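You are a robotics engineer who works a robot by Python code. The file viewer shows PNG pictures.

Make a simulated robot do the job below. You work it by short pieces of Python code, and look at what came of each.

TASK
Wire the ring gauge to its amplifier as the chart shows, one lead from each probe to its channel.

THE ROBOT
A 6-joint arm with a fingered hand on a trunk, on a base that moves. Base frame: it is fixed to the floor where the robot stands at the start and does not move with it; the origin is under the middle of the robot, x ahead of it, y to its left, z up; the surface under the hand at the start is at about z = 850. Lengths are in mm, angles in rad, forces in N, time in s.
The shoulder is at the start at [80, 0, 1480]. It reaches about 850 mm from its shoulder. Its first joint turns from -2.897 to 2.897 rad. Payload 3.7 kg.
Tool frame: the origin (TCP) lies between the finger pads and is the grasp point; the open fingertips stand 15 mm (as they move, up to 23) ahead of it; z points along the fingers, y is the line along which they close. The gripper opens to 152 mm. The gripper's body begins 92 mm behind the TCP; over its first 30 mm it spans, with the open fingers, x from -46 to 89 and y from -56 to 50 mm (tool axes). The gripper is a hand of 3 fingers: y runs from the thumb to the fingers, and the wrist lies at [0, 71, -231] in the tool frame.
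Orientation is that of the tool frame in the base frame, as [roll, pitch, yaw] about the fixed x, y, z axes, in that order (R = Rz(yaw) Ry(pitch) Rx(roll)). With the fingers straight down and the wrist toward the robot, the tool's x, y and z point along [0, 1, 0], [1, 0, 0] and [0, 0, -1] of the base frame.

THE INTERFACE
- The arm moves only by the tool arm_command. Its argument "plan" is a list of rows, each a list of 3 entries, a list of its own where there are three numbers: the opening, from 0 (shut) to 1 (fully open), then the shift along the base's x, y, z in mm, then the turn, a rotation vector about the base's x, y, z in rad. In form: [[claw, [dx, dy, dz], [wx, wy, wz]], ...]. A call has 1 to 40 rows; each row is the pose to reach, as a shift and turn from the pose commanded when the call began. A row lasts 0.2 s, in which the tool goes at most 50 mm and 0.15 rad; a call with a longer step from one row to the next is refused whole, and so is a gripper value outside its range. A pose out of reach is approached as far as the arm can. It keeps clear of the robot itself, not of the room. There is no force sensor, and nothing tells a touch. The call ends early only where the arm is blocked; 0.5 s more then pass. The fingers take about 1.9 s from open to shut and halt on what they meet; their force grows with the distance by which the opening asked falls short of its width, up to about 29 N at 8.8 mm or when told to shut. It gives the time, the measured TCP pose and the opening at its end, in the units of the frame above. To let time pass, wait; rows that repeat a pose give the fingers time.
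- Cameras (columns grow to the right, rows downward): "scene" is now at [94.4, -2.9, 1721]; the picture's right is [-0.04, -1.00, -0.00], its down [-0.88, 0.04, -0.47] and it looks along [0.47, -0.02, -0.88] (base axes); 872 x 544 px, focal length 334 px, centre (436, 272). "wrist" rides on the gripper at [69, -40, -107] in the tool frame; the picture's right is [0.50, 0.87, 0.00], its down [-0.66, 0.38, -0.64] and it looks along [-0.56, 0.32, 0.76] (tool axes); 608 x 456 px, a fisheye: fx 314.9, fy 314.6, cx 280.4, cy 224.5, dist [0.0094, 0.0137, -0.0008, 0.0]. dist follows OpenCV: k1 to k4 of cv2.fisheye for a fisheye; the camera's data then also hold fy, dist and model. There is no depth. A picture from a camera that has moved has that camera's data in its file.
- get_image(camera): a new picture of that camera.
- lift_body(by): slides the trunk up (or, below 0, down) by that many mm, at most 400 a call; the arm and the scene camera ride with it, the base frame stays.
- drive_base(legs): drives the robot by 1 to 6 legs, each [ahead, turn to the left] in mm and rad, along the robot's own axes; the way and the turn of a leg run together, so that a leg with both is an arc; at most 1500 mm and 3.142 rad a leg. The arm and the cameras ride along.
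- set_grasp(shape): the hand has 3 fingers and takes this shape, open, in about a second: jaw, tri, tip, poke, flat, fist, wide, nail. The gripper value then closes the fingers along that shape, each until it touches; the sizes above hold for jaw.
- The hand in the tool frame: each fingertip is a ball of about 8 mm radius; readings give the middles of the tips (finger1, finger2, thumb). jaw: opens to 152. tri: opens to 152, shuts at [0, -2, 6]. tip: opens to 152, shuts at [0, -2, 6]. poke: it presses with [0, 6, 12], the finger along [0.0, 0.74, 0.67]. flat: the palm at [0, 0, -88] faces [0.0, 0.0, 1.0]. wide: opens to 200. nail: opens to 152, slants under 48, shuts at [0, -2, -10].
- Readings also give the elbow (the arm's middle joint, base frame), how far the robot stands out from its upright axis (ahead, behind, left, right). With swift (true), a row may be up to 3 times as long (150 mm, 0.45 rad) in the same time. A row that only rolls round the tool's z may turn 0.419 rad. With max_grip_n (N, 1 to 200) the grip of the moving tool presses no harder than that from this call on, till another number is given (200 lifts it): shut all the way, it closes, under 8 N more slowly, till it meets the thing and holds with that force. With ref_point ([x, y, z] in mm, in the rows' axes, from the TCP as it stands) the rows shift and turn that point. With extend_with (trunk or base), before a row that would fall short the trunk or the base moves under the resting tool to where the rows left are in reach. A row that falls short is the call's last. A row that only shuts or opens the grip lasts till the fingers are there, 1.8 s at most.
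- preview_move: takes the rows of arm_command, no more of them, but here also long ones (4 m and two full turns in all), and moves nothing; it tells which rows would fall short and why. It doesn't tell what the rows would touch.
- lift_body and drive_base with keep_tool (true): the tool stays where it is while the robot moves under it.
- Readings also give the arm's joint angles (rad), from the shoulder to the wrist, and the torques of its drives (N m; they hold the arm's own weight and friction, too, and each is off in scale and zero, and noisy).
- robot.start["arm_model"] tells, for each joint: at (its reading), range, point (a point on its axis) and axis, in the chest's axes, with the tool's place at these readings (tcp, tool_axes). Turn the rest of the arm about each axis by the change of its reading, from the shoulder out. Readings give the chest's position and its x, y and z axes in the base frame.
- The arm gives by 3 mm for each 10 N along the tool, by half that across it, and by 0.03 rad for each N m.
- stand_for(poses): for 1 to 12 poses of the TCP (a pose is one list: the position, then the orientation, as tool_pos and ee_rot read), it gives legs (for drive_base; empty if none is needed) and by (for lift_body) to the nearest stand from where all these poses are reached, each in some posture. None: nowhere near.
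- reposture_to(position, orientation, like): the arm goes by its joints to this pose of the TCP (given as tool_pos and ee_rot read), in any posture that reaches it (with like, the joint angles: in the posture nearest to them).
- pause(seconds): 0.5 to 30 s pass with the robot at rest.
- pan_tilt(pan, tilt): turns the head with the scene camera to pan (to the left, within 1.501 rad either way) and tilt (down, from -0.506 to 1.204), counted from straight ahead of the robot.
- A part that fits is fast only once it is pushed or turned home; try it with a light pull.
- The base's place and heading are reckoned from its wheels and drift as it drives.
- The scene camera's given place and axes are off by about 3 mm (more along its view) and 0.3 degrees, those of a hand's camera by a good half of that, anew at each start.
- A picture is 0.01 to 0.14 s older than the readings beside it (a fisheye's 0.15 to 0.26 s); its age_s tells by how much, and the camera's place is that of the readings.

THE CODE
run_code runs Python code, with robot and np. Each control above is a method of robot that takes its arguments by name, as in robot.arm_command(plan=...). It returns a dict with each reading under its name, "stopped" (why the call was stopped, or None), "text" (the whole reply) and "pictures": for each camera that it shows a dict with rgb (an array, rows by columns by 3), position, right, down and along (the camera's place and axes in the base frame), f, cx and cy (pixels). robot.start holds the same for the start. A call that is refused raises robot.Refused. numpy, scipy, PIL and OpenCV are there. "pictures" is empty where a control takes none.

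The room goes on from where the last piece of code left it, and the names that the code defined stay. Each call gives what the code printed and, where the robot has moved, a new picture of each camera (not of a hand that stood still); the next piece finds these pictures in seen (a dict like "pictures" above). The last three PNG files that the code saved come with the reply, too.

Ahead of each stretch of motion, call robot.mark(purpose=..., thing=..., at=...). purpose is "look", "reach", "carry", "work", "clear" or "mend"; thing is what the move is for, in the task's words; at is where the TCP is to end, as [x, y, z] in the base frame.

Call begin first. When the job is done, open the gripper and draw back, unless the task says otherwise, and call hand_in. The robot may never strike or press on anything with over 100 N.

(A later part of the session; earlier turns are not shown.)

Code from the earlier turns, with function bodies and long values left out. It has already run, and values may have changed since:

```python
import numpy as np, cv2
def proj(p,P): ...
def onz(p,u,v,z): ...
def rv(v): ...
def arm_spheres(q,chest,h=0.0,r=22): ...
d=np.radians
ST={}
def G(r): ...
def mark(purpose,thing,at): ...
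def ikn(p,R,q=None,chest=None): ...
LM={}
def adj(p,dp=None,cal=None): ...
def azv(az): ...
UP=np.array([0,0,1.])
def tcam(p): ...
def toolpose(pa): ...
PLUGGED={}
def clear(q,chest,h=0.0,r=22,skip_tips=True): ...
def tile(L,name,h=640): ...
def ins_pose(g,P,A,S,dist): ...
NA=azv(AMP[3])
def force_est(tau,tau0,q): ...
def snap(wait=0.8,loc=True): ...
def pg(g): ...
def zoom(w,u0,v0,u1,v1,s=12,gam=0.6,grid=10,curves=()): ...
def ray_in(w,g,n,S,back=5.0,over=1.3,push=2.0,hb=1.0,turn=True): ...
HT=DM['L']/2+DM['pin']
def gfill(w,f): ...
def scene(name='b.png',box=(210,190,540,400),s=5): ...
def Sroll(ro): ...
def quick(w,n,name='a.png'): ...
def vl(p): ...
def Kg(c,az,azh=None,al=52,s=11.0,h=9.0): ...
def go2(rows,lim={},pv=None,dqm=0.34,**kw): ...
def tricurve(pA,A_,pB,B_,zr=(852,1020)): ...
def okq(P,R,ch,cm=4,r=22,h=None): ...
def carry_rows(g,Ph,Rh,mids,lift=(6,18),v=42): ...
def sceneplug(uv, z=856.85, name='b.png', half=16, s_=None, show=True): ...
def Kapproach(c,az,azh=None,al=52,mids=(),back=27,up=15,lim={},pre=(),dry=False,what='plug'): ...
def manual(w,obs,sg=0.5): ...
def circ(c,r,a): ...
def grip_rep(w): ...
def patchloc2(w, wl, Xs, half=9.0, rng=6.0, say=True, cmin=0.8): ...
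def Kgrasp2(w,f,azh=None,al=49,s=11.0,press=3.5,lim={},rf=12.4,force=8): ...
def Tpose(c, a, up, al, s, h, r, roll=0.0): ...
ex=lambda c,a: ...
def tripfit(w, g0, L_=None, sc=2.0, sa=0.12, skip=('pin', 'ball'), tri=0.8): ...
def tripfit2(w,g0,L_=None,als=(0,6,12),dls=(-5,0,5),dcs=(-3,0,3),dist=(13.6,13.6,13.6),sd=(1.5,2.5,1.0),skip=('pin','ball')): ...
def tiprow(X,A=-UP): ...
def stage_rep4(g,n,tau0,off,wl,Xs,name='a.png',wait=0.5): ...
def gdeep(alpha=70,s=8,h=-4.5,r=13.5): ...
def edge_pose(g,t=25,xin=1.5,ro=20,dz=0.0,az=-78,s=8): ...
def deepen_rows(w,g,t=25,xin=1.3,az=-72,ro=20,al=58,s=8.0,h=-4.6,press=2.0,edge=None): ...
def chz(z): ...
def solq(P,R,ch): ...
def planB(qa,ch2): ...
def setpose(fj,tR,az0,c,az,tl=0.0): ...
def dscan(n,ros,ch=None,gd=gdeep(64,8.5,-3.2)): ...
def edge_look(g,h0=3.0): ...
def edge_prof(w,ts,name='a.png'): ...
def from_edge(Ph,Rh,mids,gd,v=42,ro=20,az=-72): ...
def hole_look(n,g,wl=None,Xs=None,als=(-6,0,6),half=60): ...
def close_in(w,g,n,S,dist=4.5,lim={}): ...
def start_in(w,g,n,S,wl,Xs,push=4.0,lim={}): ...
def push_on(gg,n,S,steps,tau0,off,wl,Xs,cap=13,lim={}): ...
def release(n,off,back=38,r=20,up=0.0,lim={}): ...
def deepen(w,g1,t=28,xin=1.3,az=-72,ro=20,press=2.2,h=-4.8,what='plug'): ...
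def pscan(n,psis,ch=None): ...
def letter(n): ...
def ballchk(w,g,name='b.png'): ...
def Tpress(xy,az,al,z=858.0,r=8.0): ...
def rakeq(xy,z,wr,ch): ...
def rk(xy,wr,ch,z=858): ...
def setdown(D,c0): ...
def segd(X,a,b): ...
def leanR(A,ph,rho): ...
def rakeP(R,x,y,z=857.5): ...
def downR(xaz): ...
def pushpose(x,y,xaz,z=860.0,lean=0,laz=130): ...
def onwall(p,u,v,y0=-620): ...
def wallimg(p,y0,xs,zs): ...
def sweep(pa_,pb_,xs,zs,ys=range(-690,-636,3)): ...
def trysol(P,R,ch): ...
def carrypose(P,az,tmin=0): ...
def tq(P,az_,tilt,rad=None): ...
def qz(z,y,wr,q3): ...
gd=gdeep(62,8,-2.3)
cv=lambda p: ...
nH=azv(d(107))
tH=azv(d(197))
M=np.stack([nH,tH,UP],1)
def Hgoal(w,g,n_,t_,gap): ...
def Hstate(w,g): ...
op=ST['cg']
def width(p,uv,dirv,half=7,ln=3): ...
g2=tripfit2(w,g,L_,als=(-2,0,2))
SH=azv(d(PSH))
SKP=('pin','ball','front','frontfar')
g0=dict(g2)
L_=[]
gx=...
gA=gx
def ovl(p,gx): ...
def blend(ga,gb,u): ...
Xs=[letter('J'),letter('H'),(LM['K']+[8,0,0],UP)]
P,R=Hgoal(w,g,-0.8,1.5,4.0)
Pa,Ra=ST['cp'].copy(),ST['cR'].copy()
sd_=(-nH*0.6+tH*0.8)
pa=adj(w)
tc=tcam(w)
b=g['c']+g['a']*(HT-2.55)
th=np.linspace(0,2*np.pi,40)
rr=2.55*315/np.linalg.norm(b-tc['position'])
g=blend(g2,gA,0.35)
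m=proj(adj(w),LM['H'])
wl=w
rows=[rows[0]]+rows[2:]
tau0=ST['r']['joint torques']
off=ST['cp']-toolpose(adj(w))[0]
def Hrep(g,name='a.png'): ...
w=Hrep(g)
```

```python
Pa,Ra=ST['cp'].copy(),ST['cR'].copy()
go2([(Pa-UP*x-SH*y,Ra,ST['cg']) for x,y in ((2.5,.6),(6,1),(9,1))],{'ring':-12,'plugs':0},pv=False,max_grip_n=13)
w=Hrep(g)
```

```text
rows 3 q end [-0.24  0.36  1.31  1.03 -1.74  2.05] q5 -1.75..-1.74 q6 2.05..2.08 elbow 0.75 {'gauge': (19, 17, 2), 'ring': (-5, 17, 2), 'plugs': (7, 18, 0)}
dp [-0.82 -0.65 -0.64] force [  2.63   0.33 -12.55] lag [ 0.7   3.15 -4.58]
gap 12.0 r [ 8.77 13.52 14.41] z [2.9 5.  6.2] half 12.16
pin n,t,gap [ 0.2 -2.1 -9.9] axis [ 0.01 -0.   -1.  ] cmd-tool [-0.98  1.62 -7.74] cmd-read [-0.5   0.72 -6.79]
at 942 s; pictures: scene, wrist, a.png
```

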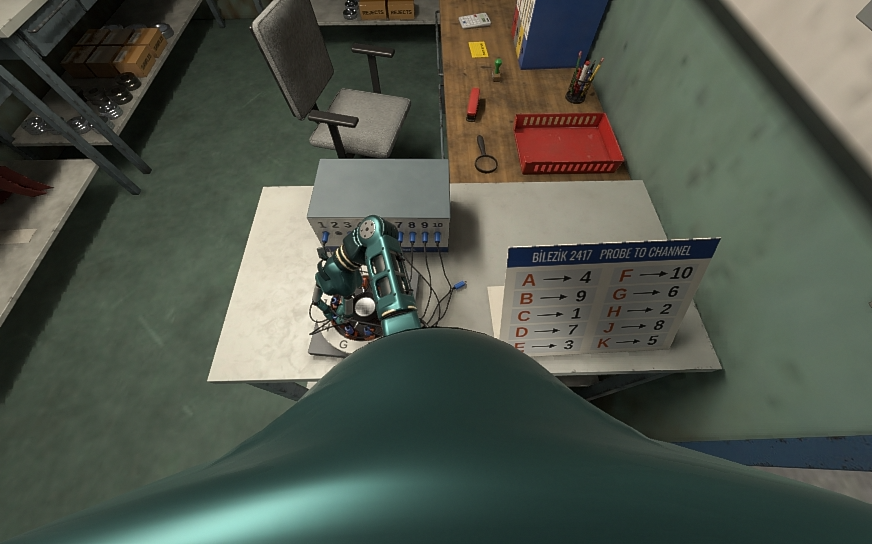

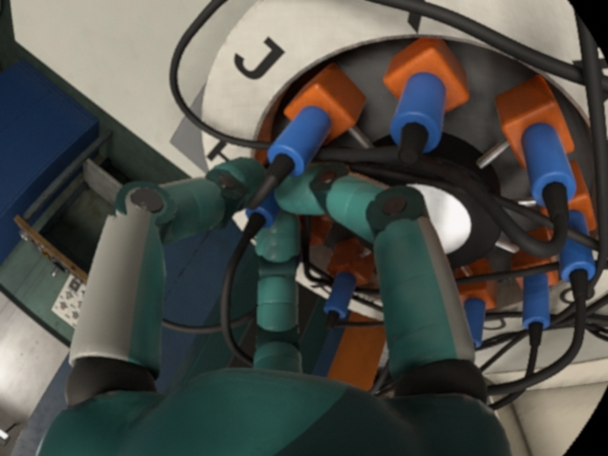

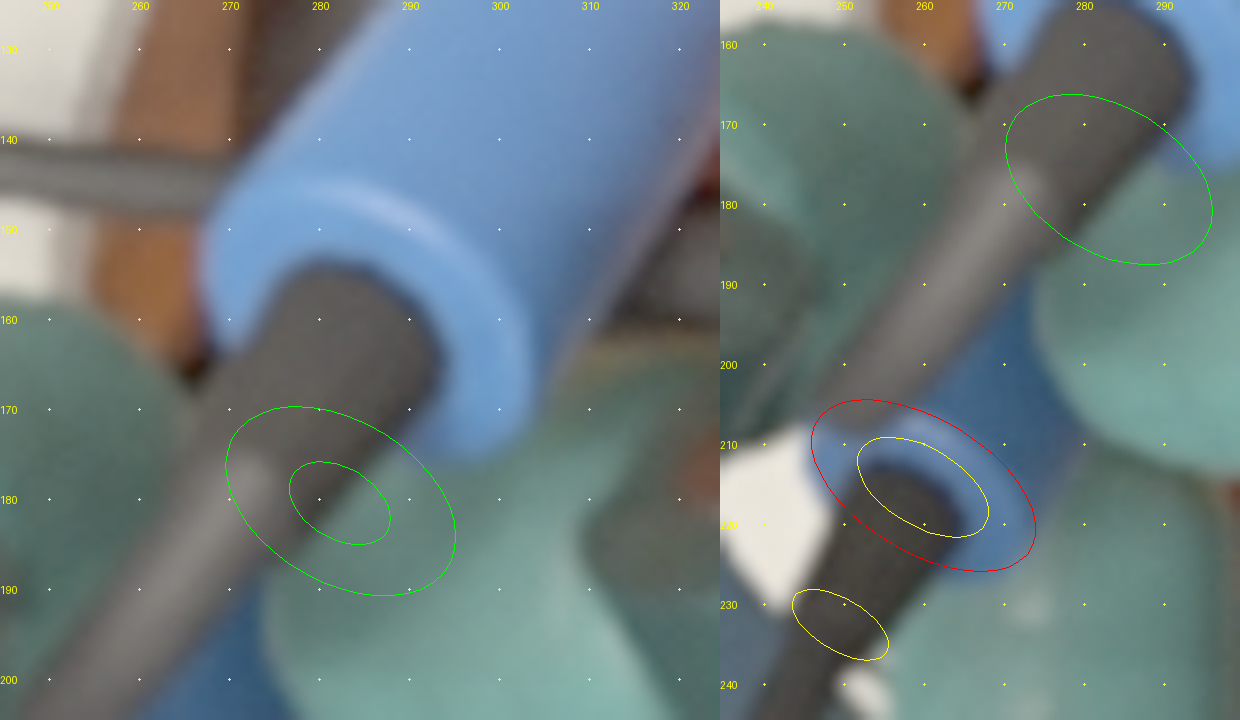

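```python
Pa,Ra=ST['cp'].copy(),ST['cR'].copy()
go2([(Pa-UP*x-SH*y,Ra,ST['cg']) for x,y in ((2.0,0),(3.8,-0.3))],{'ring':-14,'plugs':0},pv=False,max_grip_n=14)
w=Hrep(g)
```

```text
rows 2 q end [-0.25  0.35  1.3   1.03 -1.73  2.05] q5 -1.73..-1.73 q6 2.05..2.06 elbow 0.74 {'gauge': (15, 17, 1), 'ring': (-9, 17, 1), 'plugs': (6, 19, 0)}
dp [ 0.77 -0.13 -0.57] force [  1.24   1.08 -16.57] lag [ 0.92  2.81 -6.46]
gap 12.5 r [ 6.62 13.52 14.41] z [3.2 5.  6.2] half 12.16
pin n,t,gap [ -0.1  -2.1 -11.8] axis [ 0.01 -0.01 -1.  ] cmd-tool [-0.72  1.93 -9.62] cmd-read [-0.84  1.58 -9.59]
at 943 s; pictures: scene, wrist, a.png
```

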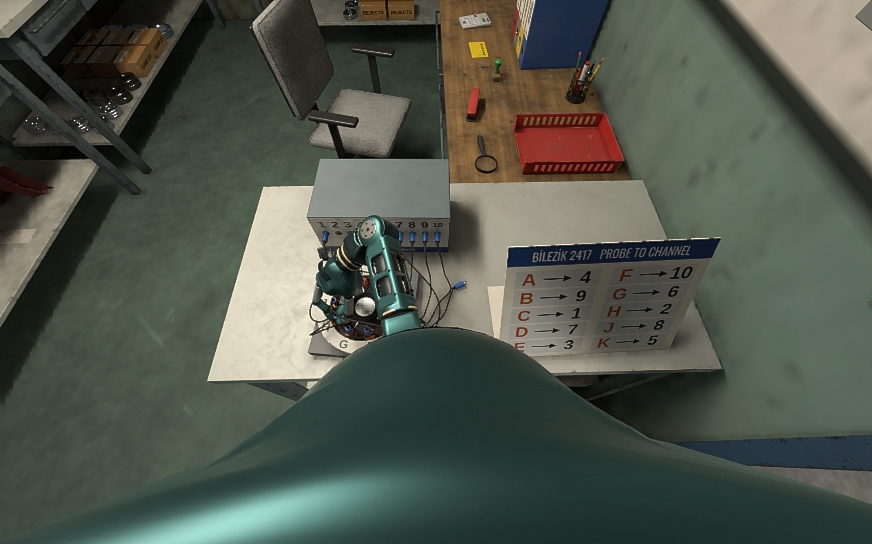

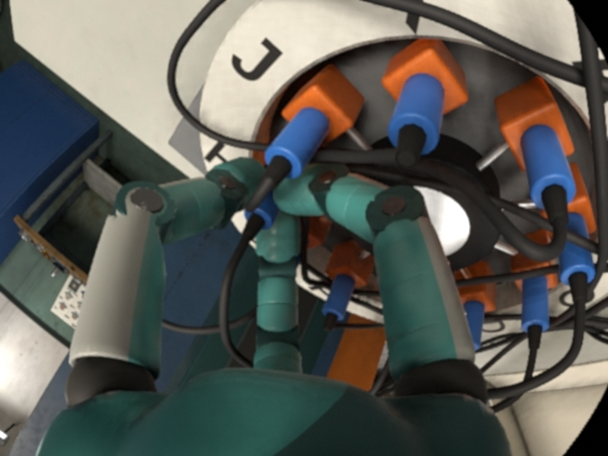

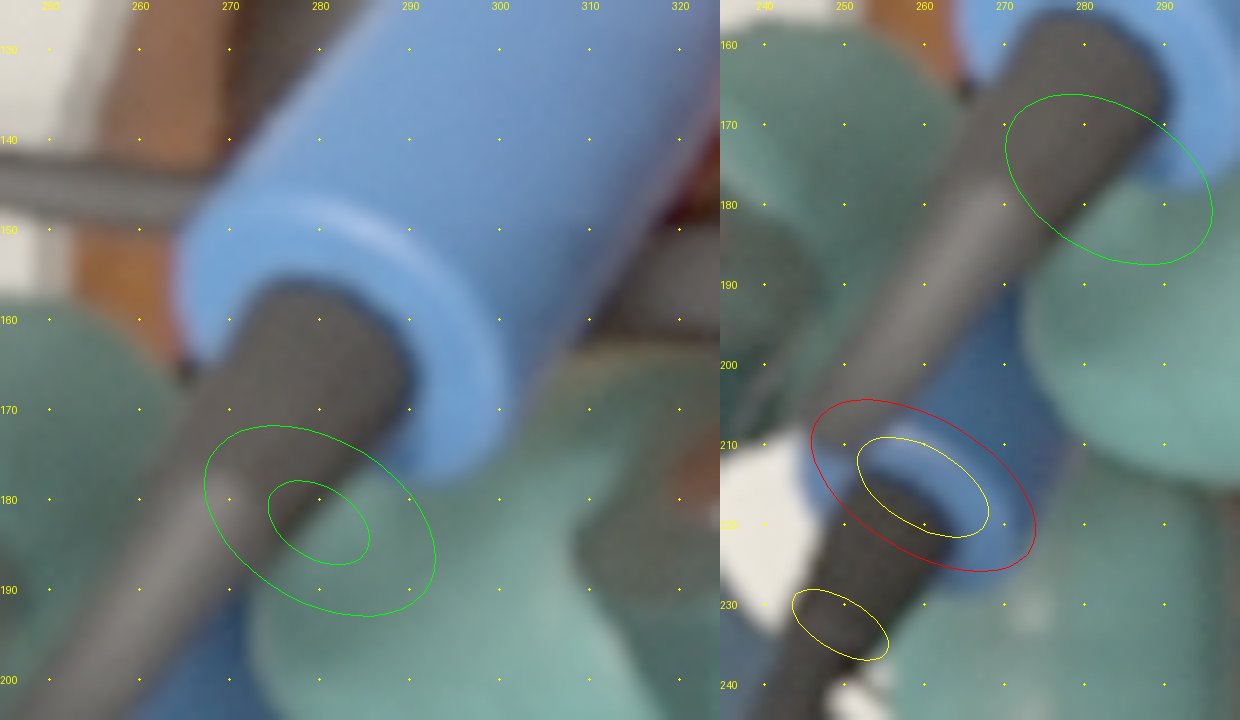

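```python
release('H',off*[0.3,0.6,0.8],back=42,up=14,r=18.5)
w=snap(); patchloc2(w,wl,Xs,say=False); hh=quick(w,'H'); print(ST['cp']); s_=scene('b.png',box=(295,220,520,370),s=5)
```

```text
rows 5 q end [-0.22  0.42  1.45  1.07 -1.86  2.22] q5 -1.86..-1.73 q6 2.06..2.22 elbow 0.75 {'gauge': (17, 17, 0), 'ring': (-7, 17, 0), 'plugs': (6, 28, 1)}
H: tip depth 10.1 right -0.4 down 0.1; tilt right 0.6 down 1.7; rms 0.44 n 53 [1.  1.2]
[474.8  284.4  971.55]
at 944 s; pictures: scene, wrist, a.png, b.png
```

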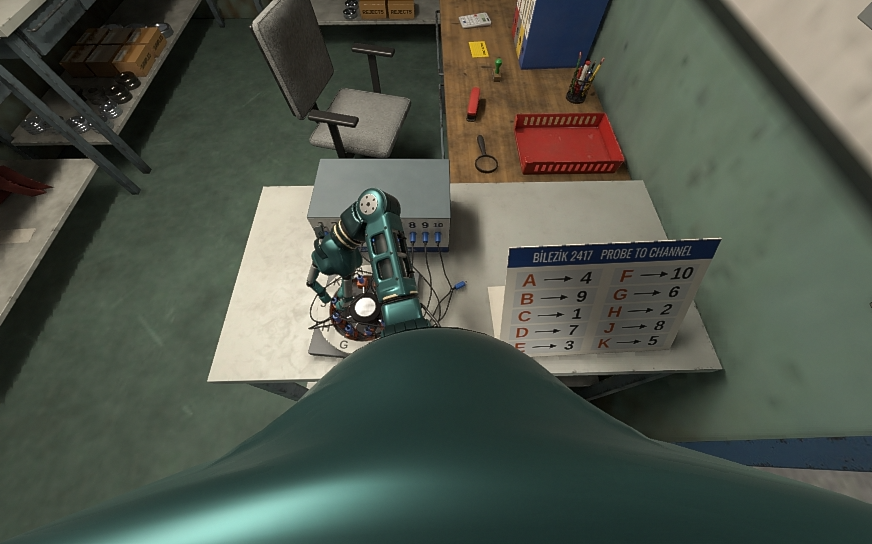

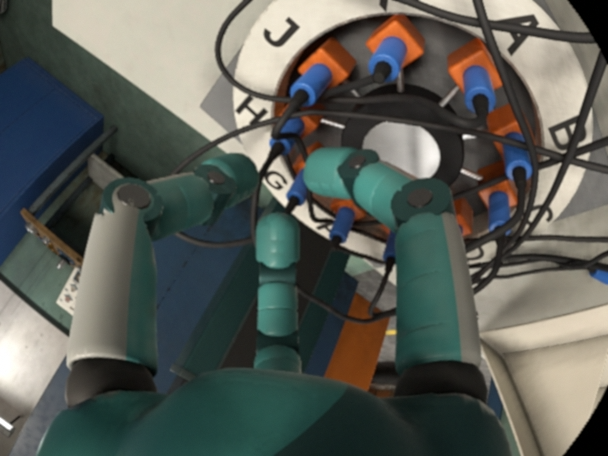

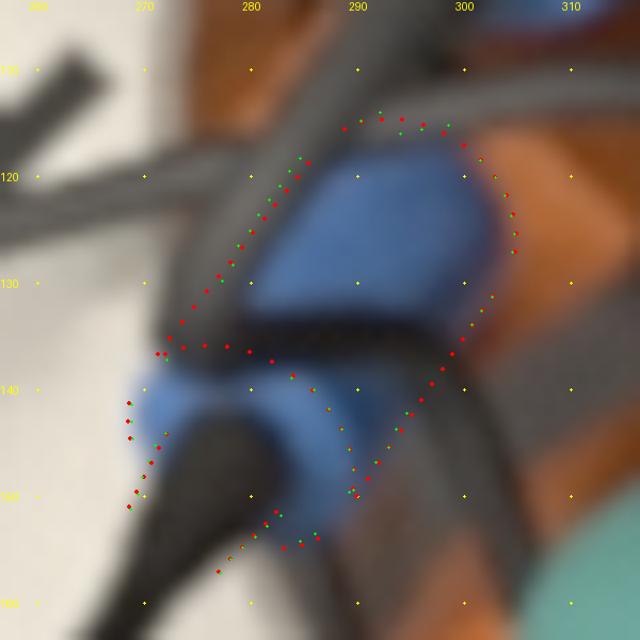

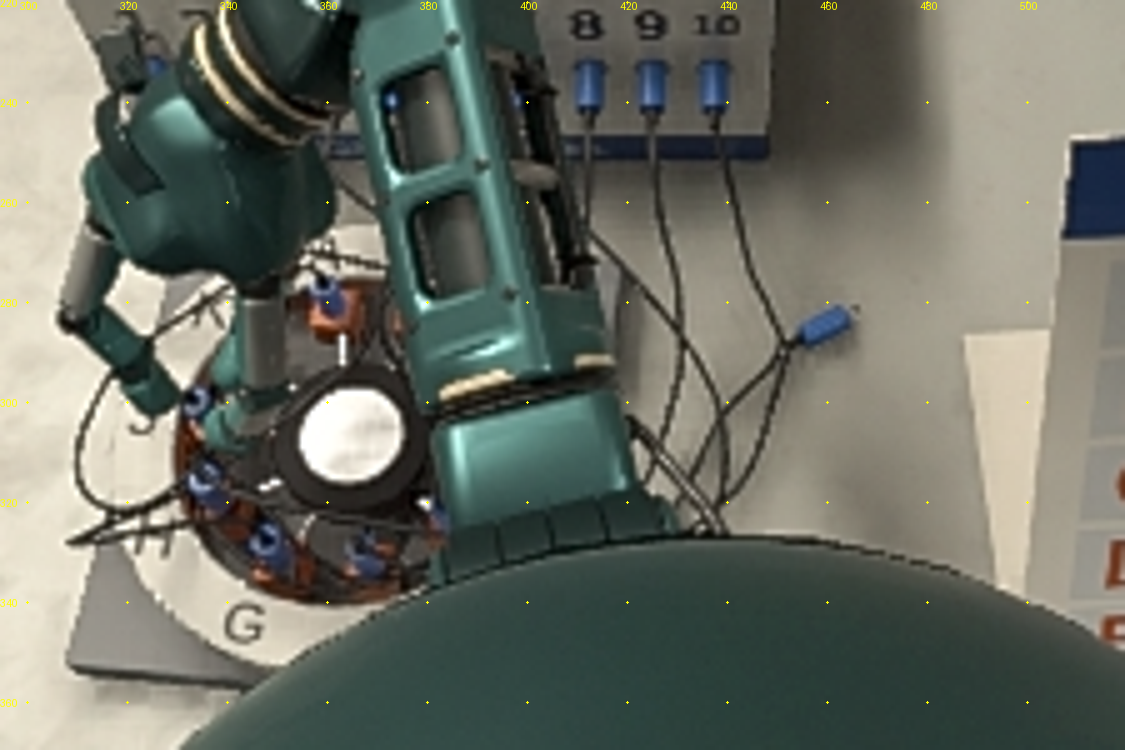

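```python
PLUGGED['H']=(LM['H'].copy(),UP.copy())
c,az,_=sceneplug((459.5,284.5),s_=s_)
for azh in (-35,-45,-55,-65,-75):
  for al in (51,56):
    Pk,Rk=Kg(c,az,azh,al); q=okq(Pk,Rk,ST['chest'],cm=-50); ql=okq(Pk-Rk[:,2]*27+UP*15,Rk,ST['chest'],cm=-50)
    print(azh,al,None if q is None else (np.round(q,2),{k:v for k,v in clear(q,ST['chest'],ST['h']).items() if v[0]<45}),None if ql is None else {k:v for k,v in clear(ql,ST['chest'],ST['h']).items() if v[0]<30})
```

```text
scene plug [542.7  -7.4 856.9] az -62
-35 51 (array([ 0.18, -0.17,  1.77,  0.44, -0.98,  1.05]), {'gauge': (35, 24), 'table': (14, 24), 'ring': (40, 32)}) {}
-35 56 (array([ 0.15, -0.21,  1.75,  0.44, -0.84,  1.  ]), {'gauge': (34, 24), 'table': (10, 24), 'ring': (33, 32)}) {}
-45 51 (array([ 0.06, -0.16,  1.76,  0.23, -0.88,  1.39]), {'gauge': (32, 24), 'table': (14, 24), 'ring': (30, 32)}) {}
-45 56 (array([ 0.02, -0.18,  1.73,  0.15, -0.75,  1.42]), {'gauge': (30, 25), 'table': (10, 24), 'ring': (21, 32)}) {}
-55 51 (array([-0.04, -0.12,  1.72, -0.02, -0.85,  1.76]), {'gauge': (31, 24), 'table': (14, 24), 'ring': (22, 32), 'plugs': (36, 34)}) {}
-55 56 (array([-0.09, -0.14,  1.69, -0.15, -0.76,  1.84]), {'gauge': (27, 25), 'table': (10, 24), 'ring': (13, 32), 'plugs': (30, 33)}) {'gauge': (29, 24), 'ring': (27, 32), 'plugs': (29, 32)}
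-65 51 (array([-0.12, -0.06,  1.66, -0.24, -0.89,  2.09]), {'gauge': (30, 25), 'table': (14, 24), 'ring': (18, 32), 'plugs': (23, 34)}) {}
-65 56 (array([-0.18, -0.07,  1.62, -0.39, -0.83,  2.19]), {'gauge': (23, 32), 'table': (10, 24), 'ring': (8, 32), 'plugs': (21, 33)}) {'gauge': (28, 24), 'ring': (24, 32), 'plugs': (23, 33)}
-75 51 (array([-0.18,  0.01,  1.58, -0.42, -0.96,  2.37]), {'amp': (37, 34), 'gauge': (29, 32), 'table': (14, 24), 'ring': (16, 32), 'plugs': (14, 34)}) {}
-75 56 (array([-0.23,  0.01,  1.53, -0.56, -0.93,  2.46]), {'amp': (40, 34), 'gauge': (20, 32), 'table': (10, 24), 'ring': (6, 32), 'plugs': (11, 34)}) {'gauge': (29, 24), 'ring': (23, 32), 'plugs': (20, 32)}
at 944 s; pictures: none, as the robot has not moved
```

```python
mids=((0.06,(487,272,1003),G(20)),(0.35,(520,170,1018),G(22)),(0.7,(532,65,985),G(22)),(0.92,(533,18,930),G(22)))
rows=Kapproach(c,az,-56,50,mids=mids,lim={'chart':20},dry=True)
q=ikn(ST['cp'],ST['cR'])
for P,R,op in rows:
    q=ikn(P,R,q); c_=clear(q,ST['chest'],ST['h']); print(c_['plugs'],c_['ring'][0],c_['amp'][0],end=' | ')
```

```text
0 [477. 284. 978.] [-0.21  0.39  1.54  1.07 -1.86  2.22] z [-0.3  0.2 -0.9] 
2 [ 486.  275. 1000.] [-0.2   0.3   1.82  1.02 -1.83  2.21] z [-0.1  0.3 -1. ] 
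4 [ 498.  245. 1015.] [-0.15  0.19  2.06  0.91 -1.75  2.17] z [ 0.1  0.2 -1. ] 
6 [ 514.  200. 1025.] [-0.08  0.09  2.21  0.78 -1.64  2.13] z [ 0.3  0.1 -0.9] 
8 [ 522.  145. 1004.] [-0.05 -0.02  2.25  0.57 -1.49  2.06] z [ 0.4 -0.  -0.9] 
10 [528.  86. 985.] [-0.04 -0.1   2.23  0.35 -1.32  1.99] z [ 0.5 -0.3 -0.8] 
12 [535.  35. 962.] [-0.06 -0.13  2.12  0.13 -1.15  1.92] z [ 0.5 -0.5 -0.7] 
14 [531.  12. 913.] [-0.1  -0.14  1.92 -0.04 -1.02  1.87] z [ 0.4 -0.6 -0.7] 
15 [530.  11. 904.] [-0.11 -0.14  1.88 -0.08 -1.    1.86] z [ 0.4 -0.6 -0.6] 
rows 16 q end [-0.11 -0.14  1.88 -0.08 -1.    1.86] q5 -1.86..-1.00 q6 1.86..2.22 elbow 0.24 {}
(32, 17) 61 82 | (45, 17) 73 96 | (57, 17) 87 116 | (69, 17) 96 119 | (76, 17) 102 120 | (79, 17) 107 121 | (78, 27) 109 119 | (68, 27) 104 114 | (57, 27) 87 111 | (63, 22) 75 109 | (76, 23) 77 105 | (68, 22) 90 96 | (57, 22) 85 92 | (59, 23) 59 80 | (49, 32) 47 76 | (42, 32) 40 77 |
at 944 s; pictures: none, as the robot has not moved
```

```python
w,f=Kapproach(c,az,-56,50,mids=mids,lim={'chart':20},what="free plug of probe H's lead")
```

```text
rows 16 q end [-0.11 -0.14  1.88 -0.08 -1.    1.86] q5 -1.86..-1.00 q6 1.86..2.22 elbow 0.24 {}
{'c': array([542.29,  -6.38, 856.85]), 'a': array([ 0.45, -0.9 ,  0.  ]), 'n': 34, 'inl': 26.105978302254822, 'rms': 0.37, 'az': -63.52656554195261, 'sd': array([0.4, 1.4])} cmd-tool [ 1.96 -0.28 -2.8 ]
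at 948 s; pictures: scene, wrist, a.png
```

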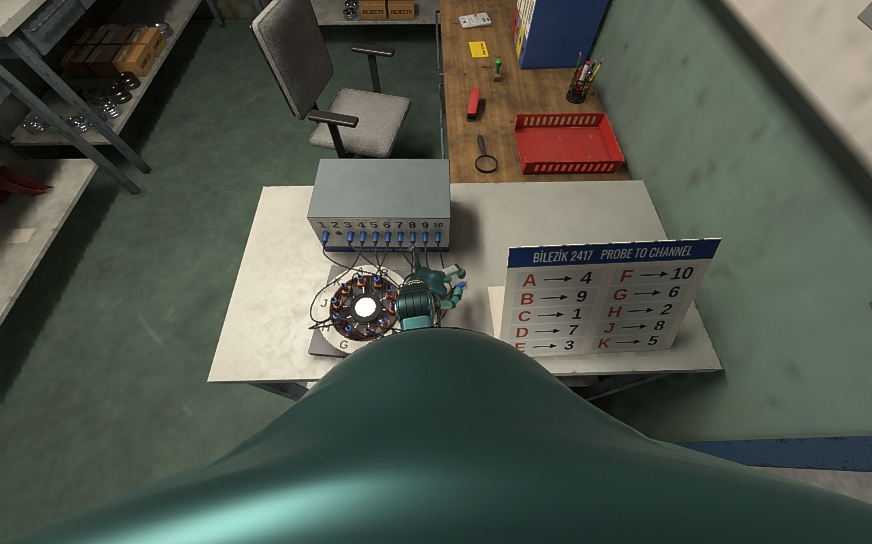

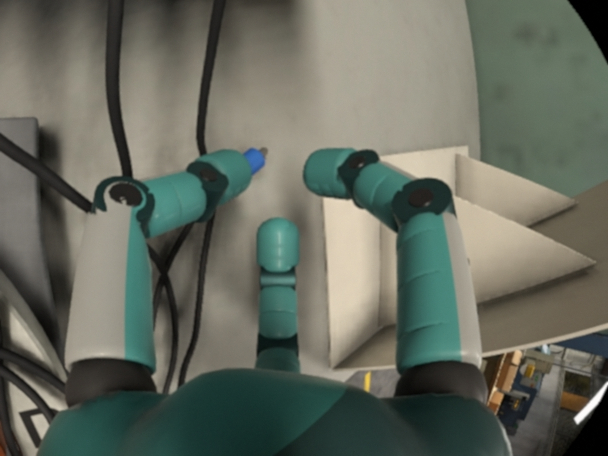

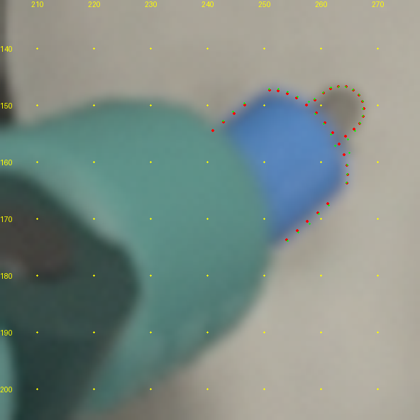

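```python
pa=adj(w)
Fpx=[(218,5),(207,70),(200,130),(200,150)]; Fs=[(438,246),(440,258),(443,270),(447,279),(451,287)]
print(np.round(tricurve(pa,Fpx,s_,Fs,zr=(852,950)),1))
print([np.round(onz(pa,*uv,852)) for uv in [(210,228),(200,290),(183,375)]])
Pk,Rk=Kg(f['c'],f['az'],-60,51,10.8,9.0); S=arm_spheres(okq(Pk,Rk,ST['chest'],cm=-50),ST['chest'],ST['h'],22); print(np.round(S[[22,23,24,27,28],:3]))
```

```text
[[603.6  42.5 925.    0. ]
 [585.3  38.8 908.    0. ]
 [565.2  30.1 881.    0. ]
 [556.4  24.2 867.    0. ]]
[array([512.,  17., 852.]), array([478.,  31., 852.]), array([427.,  56., 852.])]
[[557.   7. 859.]
 [559.  24. 862.]
 [558.  61. 876.]
 [524. -12. 859.]
 [507.  -6. 862.]]
at 948 s; pictures: none, as the robot has not moved
```

```python
w,f2,g=Kgrasp2(w,f,azh=-60,al=48,s=11.3,press=4.0,rf=13.8,force=7,lim={'chart':18})
```

```text
rows 6 q end [-0.06 -0.08  1.68 -0.06 -0.89  1.89] q5 -0.98..-0.89 q6 1.88..1.89 elbow 0.27 {'table': (10, 24, 5), 'ring': (20, 32, 5), 'plugs': (24, 34, 4)}
cmd-tool [ 0.33  0.28 -5.63] c [543.28  -7.73 856.85] az -63.1 n 42 rms 0.42 fingers [ 12.82   1.84  19.16  -2.75 -13.32   3.05  -2.52  13.51   3.52] s=10.2 h=3.3
gap 15.6 r [14.31 16.19 14.9 ] z [6.6 5.3 6.2] half 13.42
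at 950 s; pictures: scene, wrist, a.png
```

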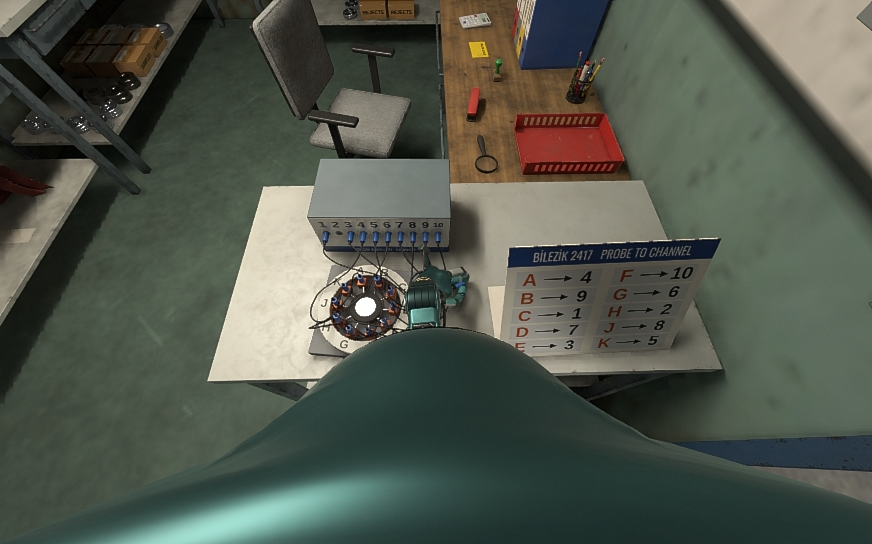

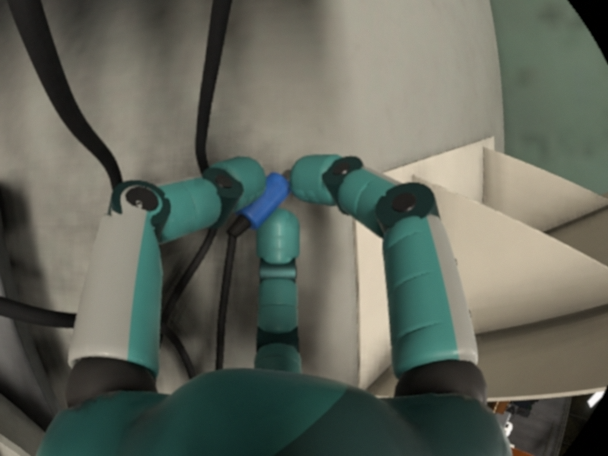

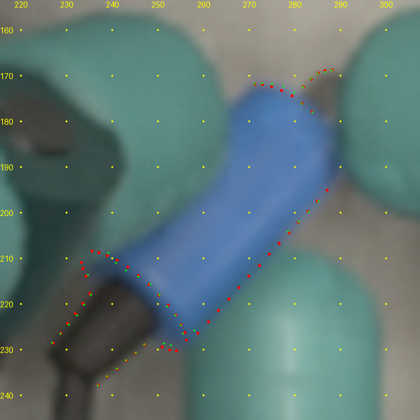

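```python
Ph,Rh=edge_pose(g,t=28,xin=1.0,ro=22,az=-69,dz=8,s=9)
rows=carry_rows(g,Ph,Rh,[(0.2,(562,-40,930)),(0.55,(598,-38,1020)),(0.88,(645,-2,1036))],v=34)
mark('carry',"free plug of probe H's lead, by the amplifier's edge",Ph)
go2(rows,{'table':-3,'chart':18,'plugs':8},max_grip_n=7)
w,g1=edge_look(g); edge_prof(w,None,'b.png')
```

```text
rows 11 q end [-0.15  0.16  1.92 -0.14 -1.02  2.15] q5 -1.02..-0.91 q6 1.88..2.15 elbow 0.28 {'amp': (8, 27, 10), 'table': (16, 24, 0), 'ring': (25, 32, 0), 'plugs': (27, 34, 0)}
gap 13.2 r [ 9.38 14.79 14.9 ] z [3.7 5.4 6.2] half 13.08
scores [(23.9, 51), (23.9, 51), (23.8, 51), (23.5, 47), (23.5, 47), (23.4, 47)]
c [-7.12 -3.93 10.19] a [0.48 0.39 0.78] tip [ 3.71  4.81 27.74] rms 0.37 33 alpha 51.6 fing [  5.68   0.46  17.79  -1.74 -13.16   3.95  -3.82  12.9    3.21]
   sd [0.9 2.2]
cmd-tool [ 1.05 -0.33 -2.2 ]
camera [ -5.38  85.18 151.5 ]
at 953 s; pictures: scene, wrist, a.png, b.png
```

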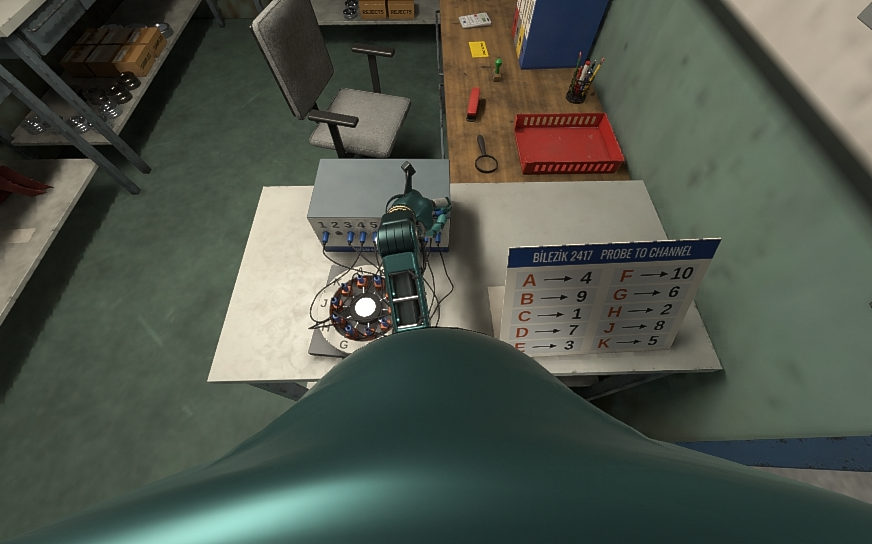

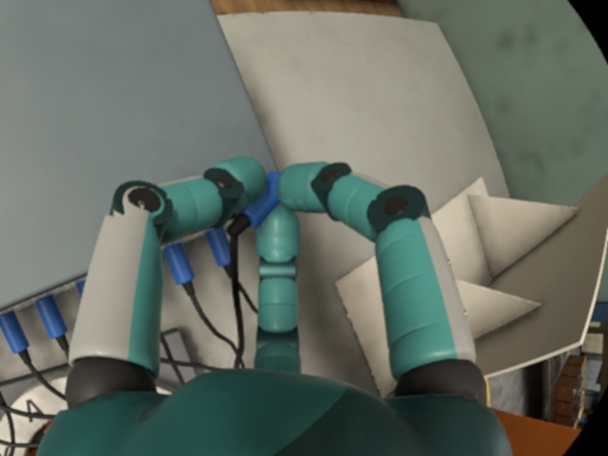

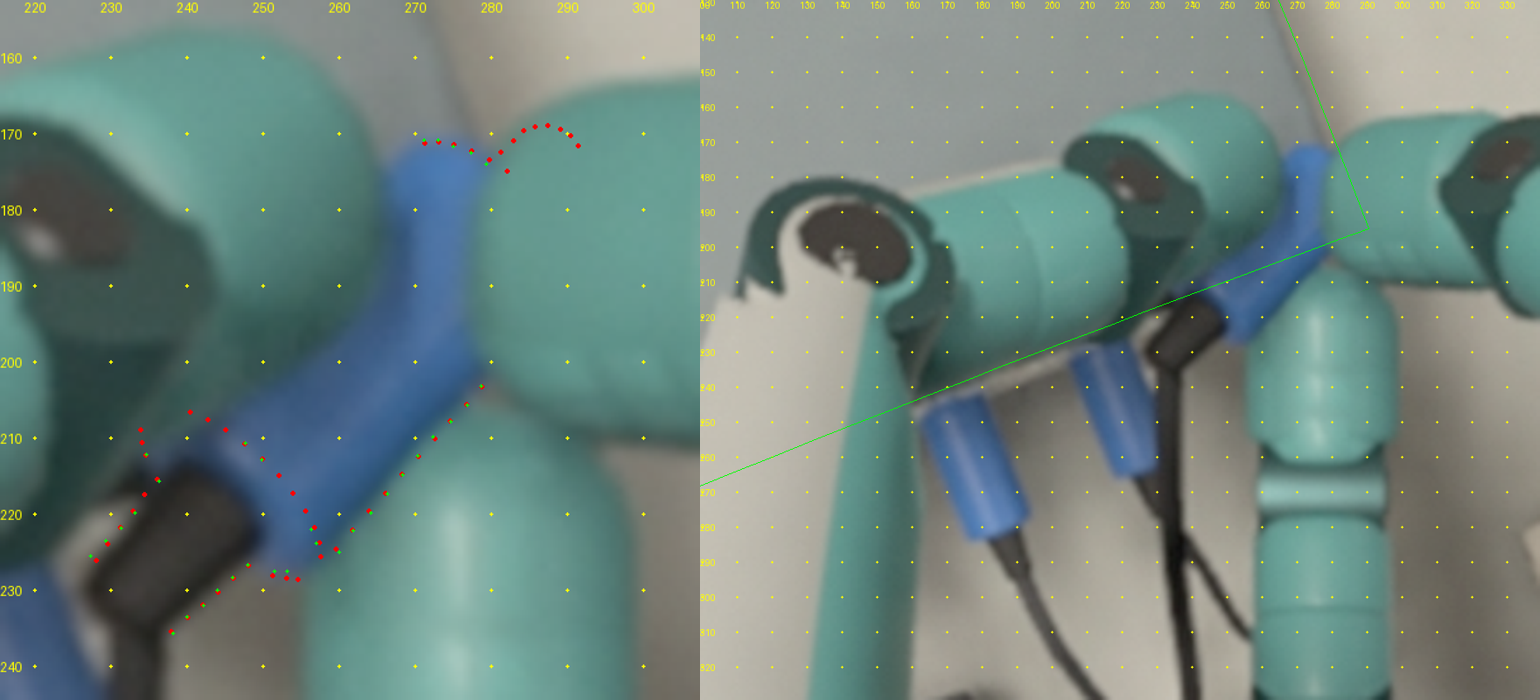

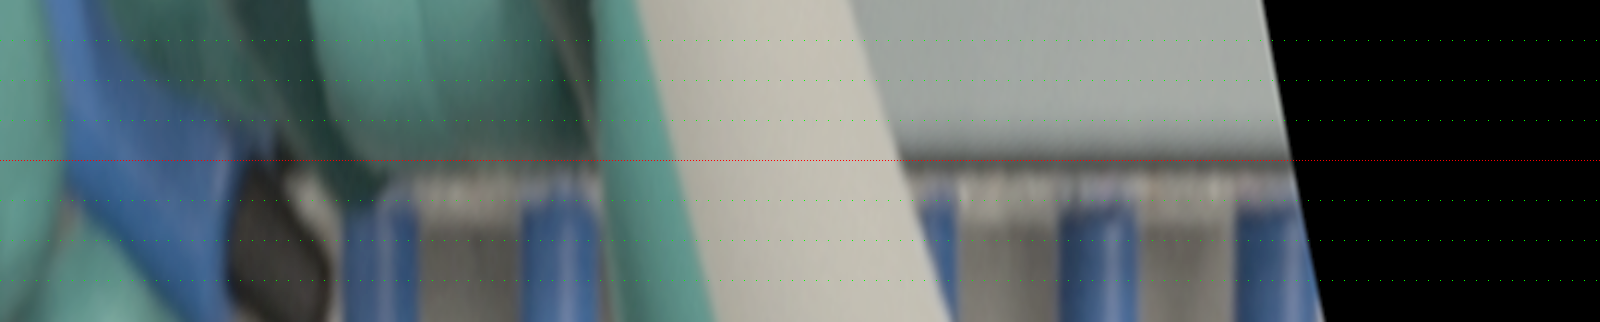

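```python
w,f=deepen(w,g1,t=28,xin=1.1,ro=23,h=-5.3,az=-71,what="free plug of probe H's lead")
dscan('s2',(-65,-55,-50,-45,-40,-35),gd=gd)
```

```text
rows 2 q end [-0.19  0.13  1.86 -0.27 -0.9   2.21] q5 -0.91..-0.90 q6 2.20..2.21 elbow 0.51 {'amp': (1, 27, 1)}
rows 5 q end [-0.28  0.17  1.72 -0.57 -0.88  2.47] q5 -0.89..-0.88 q6 2.24..2.47 elbow 0.52 {'amp': (-5, 22, 4)}
gap 13.7 r [10.6 15.3 14.9] z [5.  5.6 6.2] half 13.03
force [ 1.16  1.51 -5.17]
cmd-tool [ 2.19 -0.49 -5.67]
{'c': array([ 655.86,   40.71, 1016.85]), 'a': array([ 0.31, -0.95,  0.  ]), 'n': 37, 'inl': 30.208687311892223, 'rms': 0.42, 'az': -72.14739765975776, 'sd': array([0.2, 0.5])} [ 654.89   37.56 1016.85]
fingers [  6.65  -1.2   14.01  -2.6  -14.77  -2.13  -1.94  11.27  -1.7 ] s 10.6 h -1.9
s2 -65 p0/18 c313 r18/24 q [-0.69 -1.38  1.4 ] | p-2/18 c315 r27/25 | p0/18 c315 r27/25
s2 -55 p6/18 c295 r24/24 q [-0.58 -1.35  1.36] | p4/18 c296 r33/25 | p5/17 c296 r33/25
s2 -50 p7/17 c288 r27/24 q [-0.52 -1.33  1.35] | p6/18 c288 r36/24 | p5/27 c288 r36/24
s2 -45 p9/27 c281 r30/24 q [-0.46 -1.31  1.35] | p6/28 c281 r39/24 | p4/27 c281 r39/24
s2 -40 p8/27 c275 r33/24 q [-0.4  -1.27  1.34] | p4/28 c274 r42/24 | p2/28 c274 r42/24
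s2 -35 p7/27 c269 r37/24 q [-0.33 -1.24  1.34] | p1/28 c268 r45/24 | p0/28 c268 r45/24
at 955 s; pictures: scene, wrist, a.png
```

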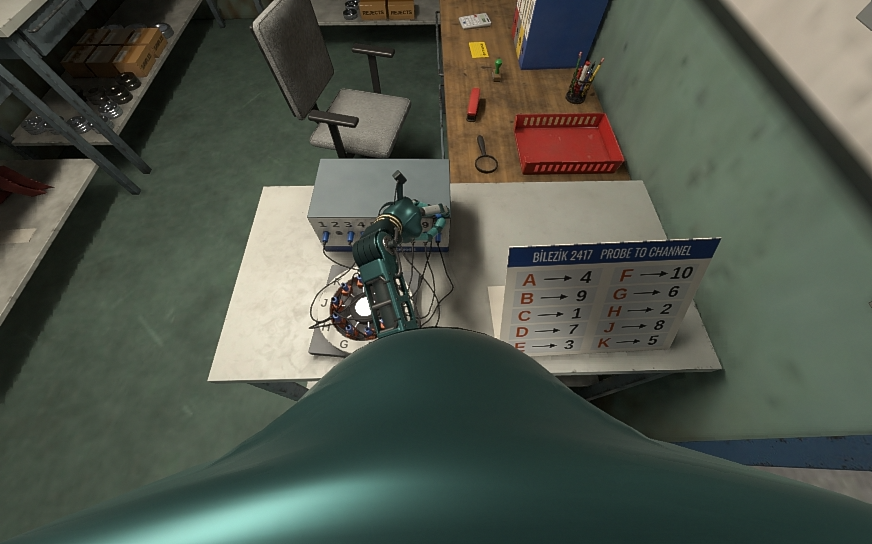

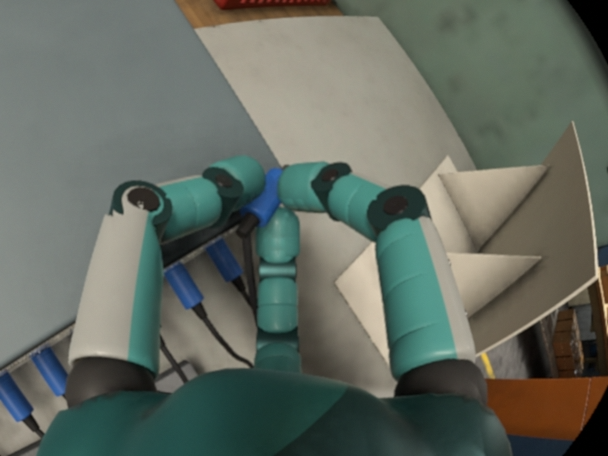

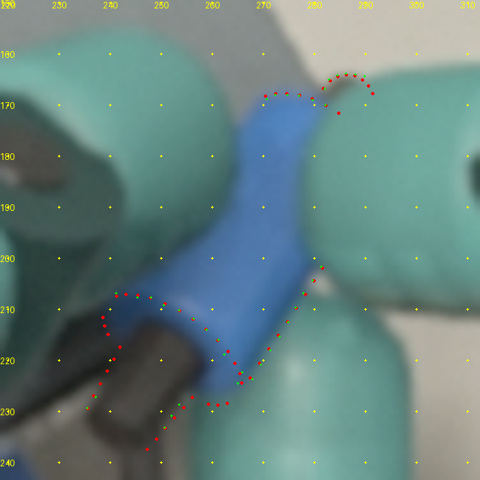

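```python
tp,tR=toolpose(adj(w)); gq=gfill(w,dict(c=tR.T@(f['c']-tp),a=tR.T@f['a'],rms=0.4,n=37)); L_=[]
gq2=tripfit2(w,gq,L_,als=(-5,0,5),skip=()); print('world c',tp+tR@gq2['c'],'a',tR@gq2['a']); tile(L_,'a.png',h=500); pg(gd|{'rms':0,'n':0}) if False else print(gd)
```

```text
scores [(34.8, 56), (34.7, 56), (34.7, 56), (34.7, 56), (34.4, 56), (34.3, 56)]
c [-4.41 -3.12  9.06] a [0.48 0.27 0.83] tip [ 6.38  3.03 27.69] rms 0.52 47 alpha 56.3 fing [  5.49  -0.05  15.54  -4.42 -13.46  -0.34  -3.34  12.57   0.08]
[1.2 1. ]
world c [ 655.89   39.04 1014.82] a [ 0.31 -0.95  0.03]
{'a': array([0.41, 0.23, 0.88]), 'up': array([ 0.76,  0.44, -0.47]), 'c': array([-2.12, -1.22,  8.2 ]), 'tip': array([ 6.99,  4.04, 27.98])}
at 955 s; pictures: a.png
```

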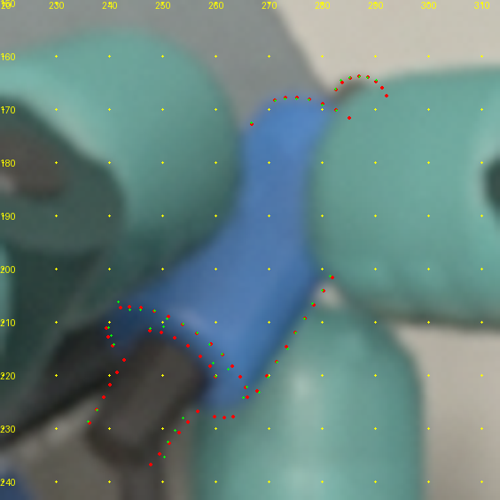

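```python
u_=rv(azv(d(-71))*d(23))@UP; print(u_,ST['cg'],8+76*ST['cg'])
Pa,Ra=ST['cp'].copy(),ST['cR'].copy(); tau0=ST['r']['joint torques']
go2([(Pa-u_*1.4,Ra,ST['cg']),(Pa-u_*2.6,Ra,ST['cg'])],{'amp':-9},max_grip_n=3)
w=snap(); grip_rep(w); print('force',force_est(ST['r']['joint torques'],tau0,ST['q'])); tp,tR=toolpose(adj(w)); print('cmd-tool',ST['cp']-tp); L_=[]
gq3=tripfit2(w,gq2,L_,als=(-5,0,5),skip=()); print('world c',tp+tR@gq3['c'],'a',tR@gq3['a']); tile(L_,'a.png',h=500)
```

```text
[-0.37 -0.13  0.92] 0.07631578947368423 13.8
rows 2 q end [-0.28  0.18  1.71 -0.58 -0.87  2.48] q5 -0.87..-0.87 q6 2.48..2.48 elbow 0.57 {'amp': (-7, 22, 1)}
gap 13.7 r [11.79 15.3  14.9 ] z [5.4 5.6 6.2] half 13.03
force [ 4.   -0.96 -4.24]
cmd-tool [ 3.7  1.  -7. ]
scores [(37.1, 57), (36.7, 57), (36.2, 57), (36.2, 57), (36.2, 57), (36.1, 57)]
c [-2.54 -1.73  9.15] a [0.49 0.24 0.84] tip [ 8.36  3.6  27.98] rms 0.5 48 alpha 57.2 fing [  4.83  -1.    14.51  -6.19 -12.99  -2.31  -4.23  12.99  -1.88]
[1.2 1. ]
world c [ 654.83   36.3  1015.46] a [ 0.34 -0.94  0.03]
at 955 s; pictures: scene, wrist, a.png
```

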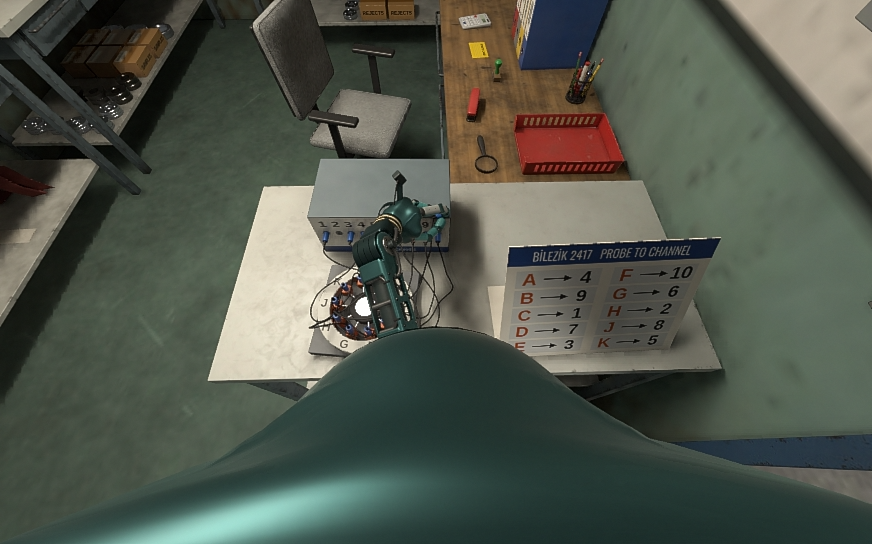

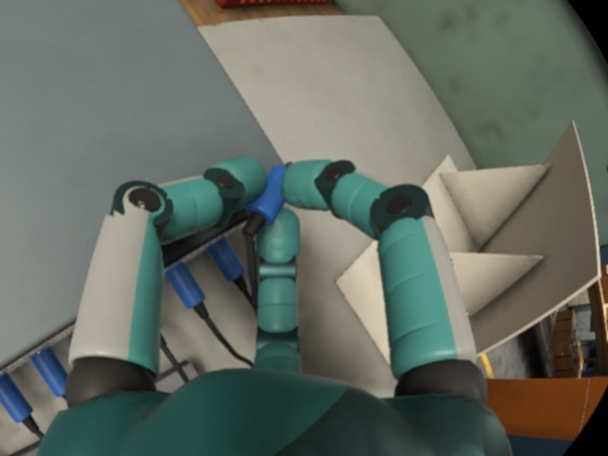

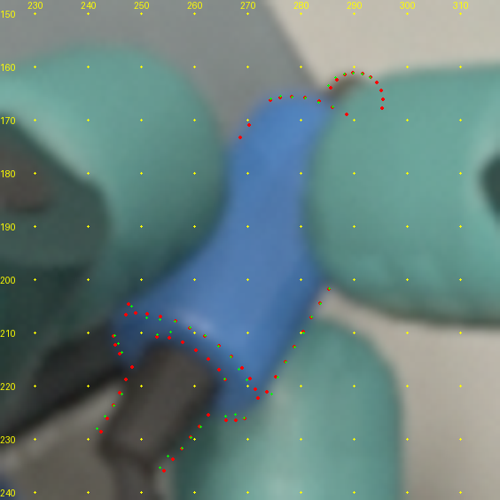

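```python
gd2=gdeep(60,8,-2.3); S2=Sroll(-48)
Ph,Rh=ins_pose(gd2,LM['s2'],NA,S2,17)
rows=from_edge(Ph,Rh,[(0.12,(640,35,1045)),(0.45,(622,140,1050)),(0.8,(622,255,1015)),(0.97,(636,295,965))],gd2,ro=23,az=-71)
rows[0]=(ST['cp']+u_*0.5,rows[0][1],rows[0][2]); rows[1]=(rows[1][0]+UP*1.5,rows[1][1],rows[1][2])
mark('carry',"plug of probe H's lead to channel 2",Ph)
go2(rows,{'amp':-9},max_grip_n=8)
w,g=hole_look('s2',gd2)
```

```text
rows 18 q end [-0.81  0.41  1.21 -0.48 -1.37  1.38] q5 -1.37..-0.86 q6 1.38..2.48 elbow 0.48 {'amp': (-7, 22, 0), 'ring': (24, 24, 17), 'plugs': (10, 18, 17)}
[]
gap 12.7 r [ 9.66 14.5  13.7 ] z [4.  5.2 6. ] half 12.12
scores [(31.1, 62), (31.1, 62), (31.0, 62), (31.0, 62), (31.0, 62), (31.0, 62)]
c [-3.57 -1.8   9.94] a [0.42 0.2  0.88] tip [ 5.85  2.74 29.75] rms 0.45 39 alpha 62.2 fing [  1.1   -0.13  14.84  -6.25 -11.98  -0.89  -4.44  12.2   -0.77]
[1.1 1.3]
tip: depth -17.41  right 2.79  down/near -0.68 | tilt 0.4 2.9 deg | cmd-tool [ 1.18  0.43 -3.23]
at 960 s; pictures: scene, wrist, a.png
```

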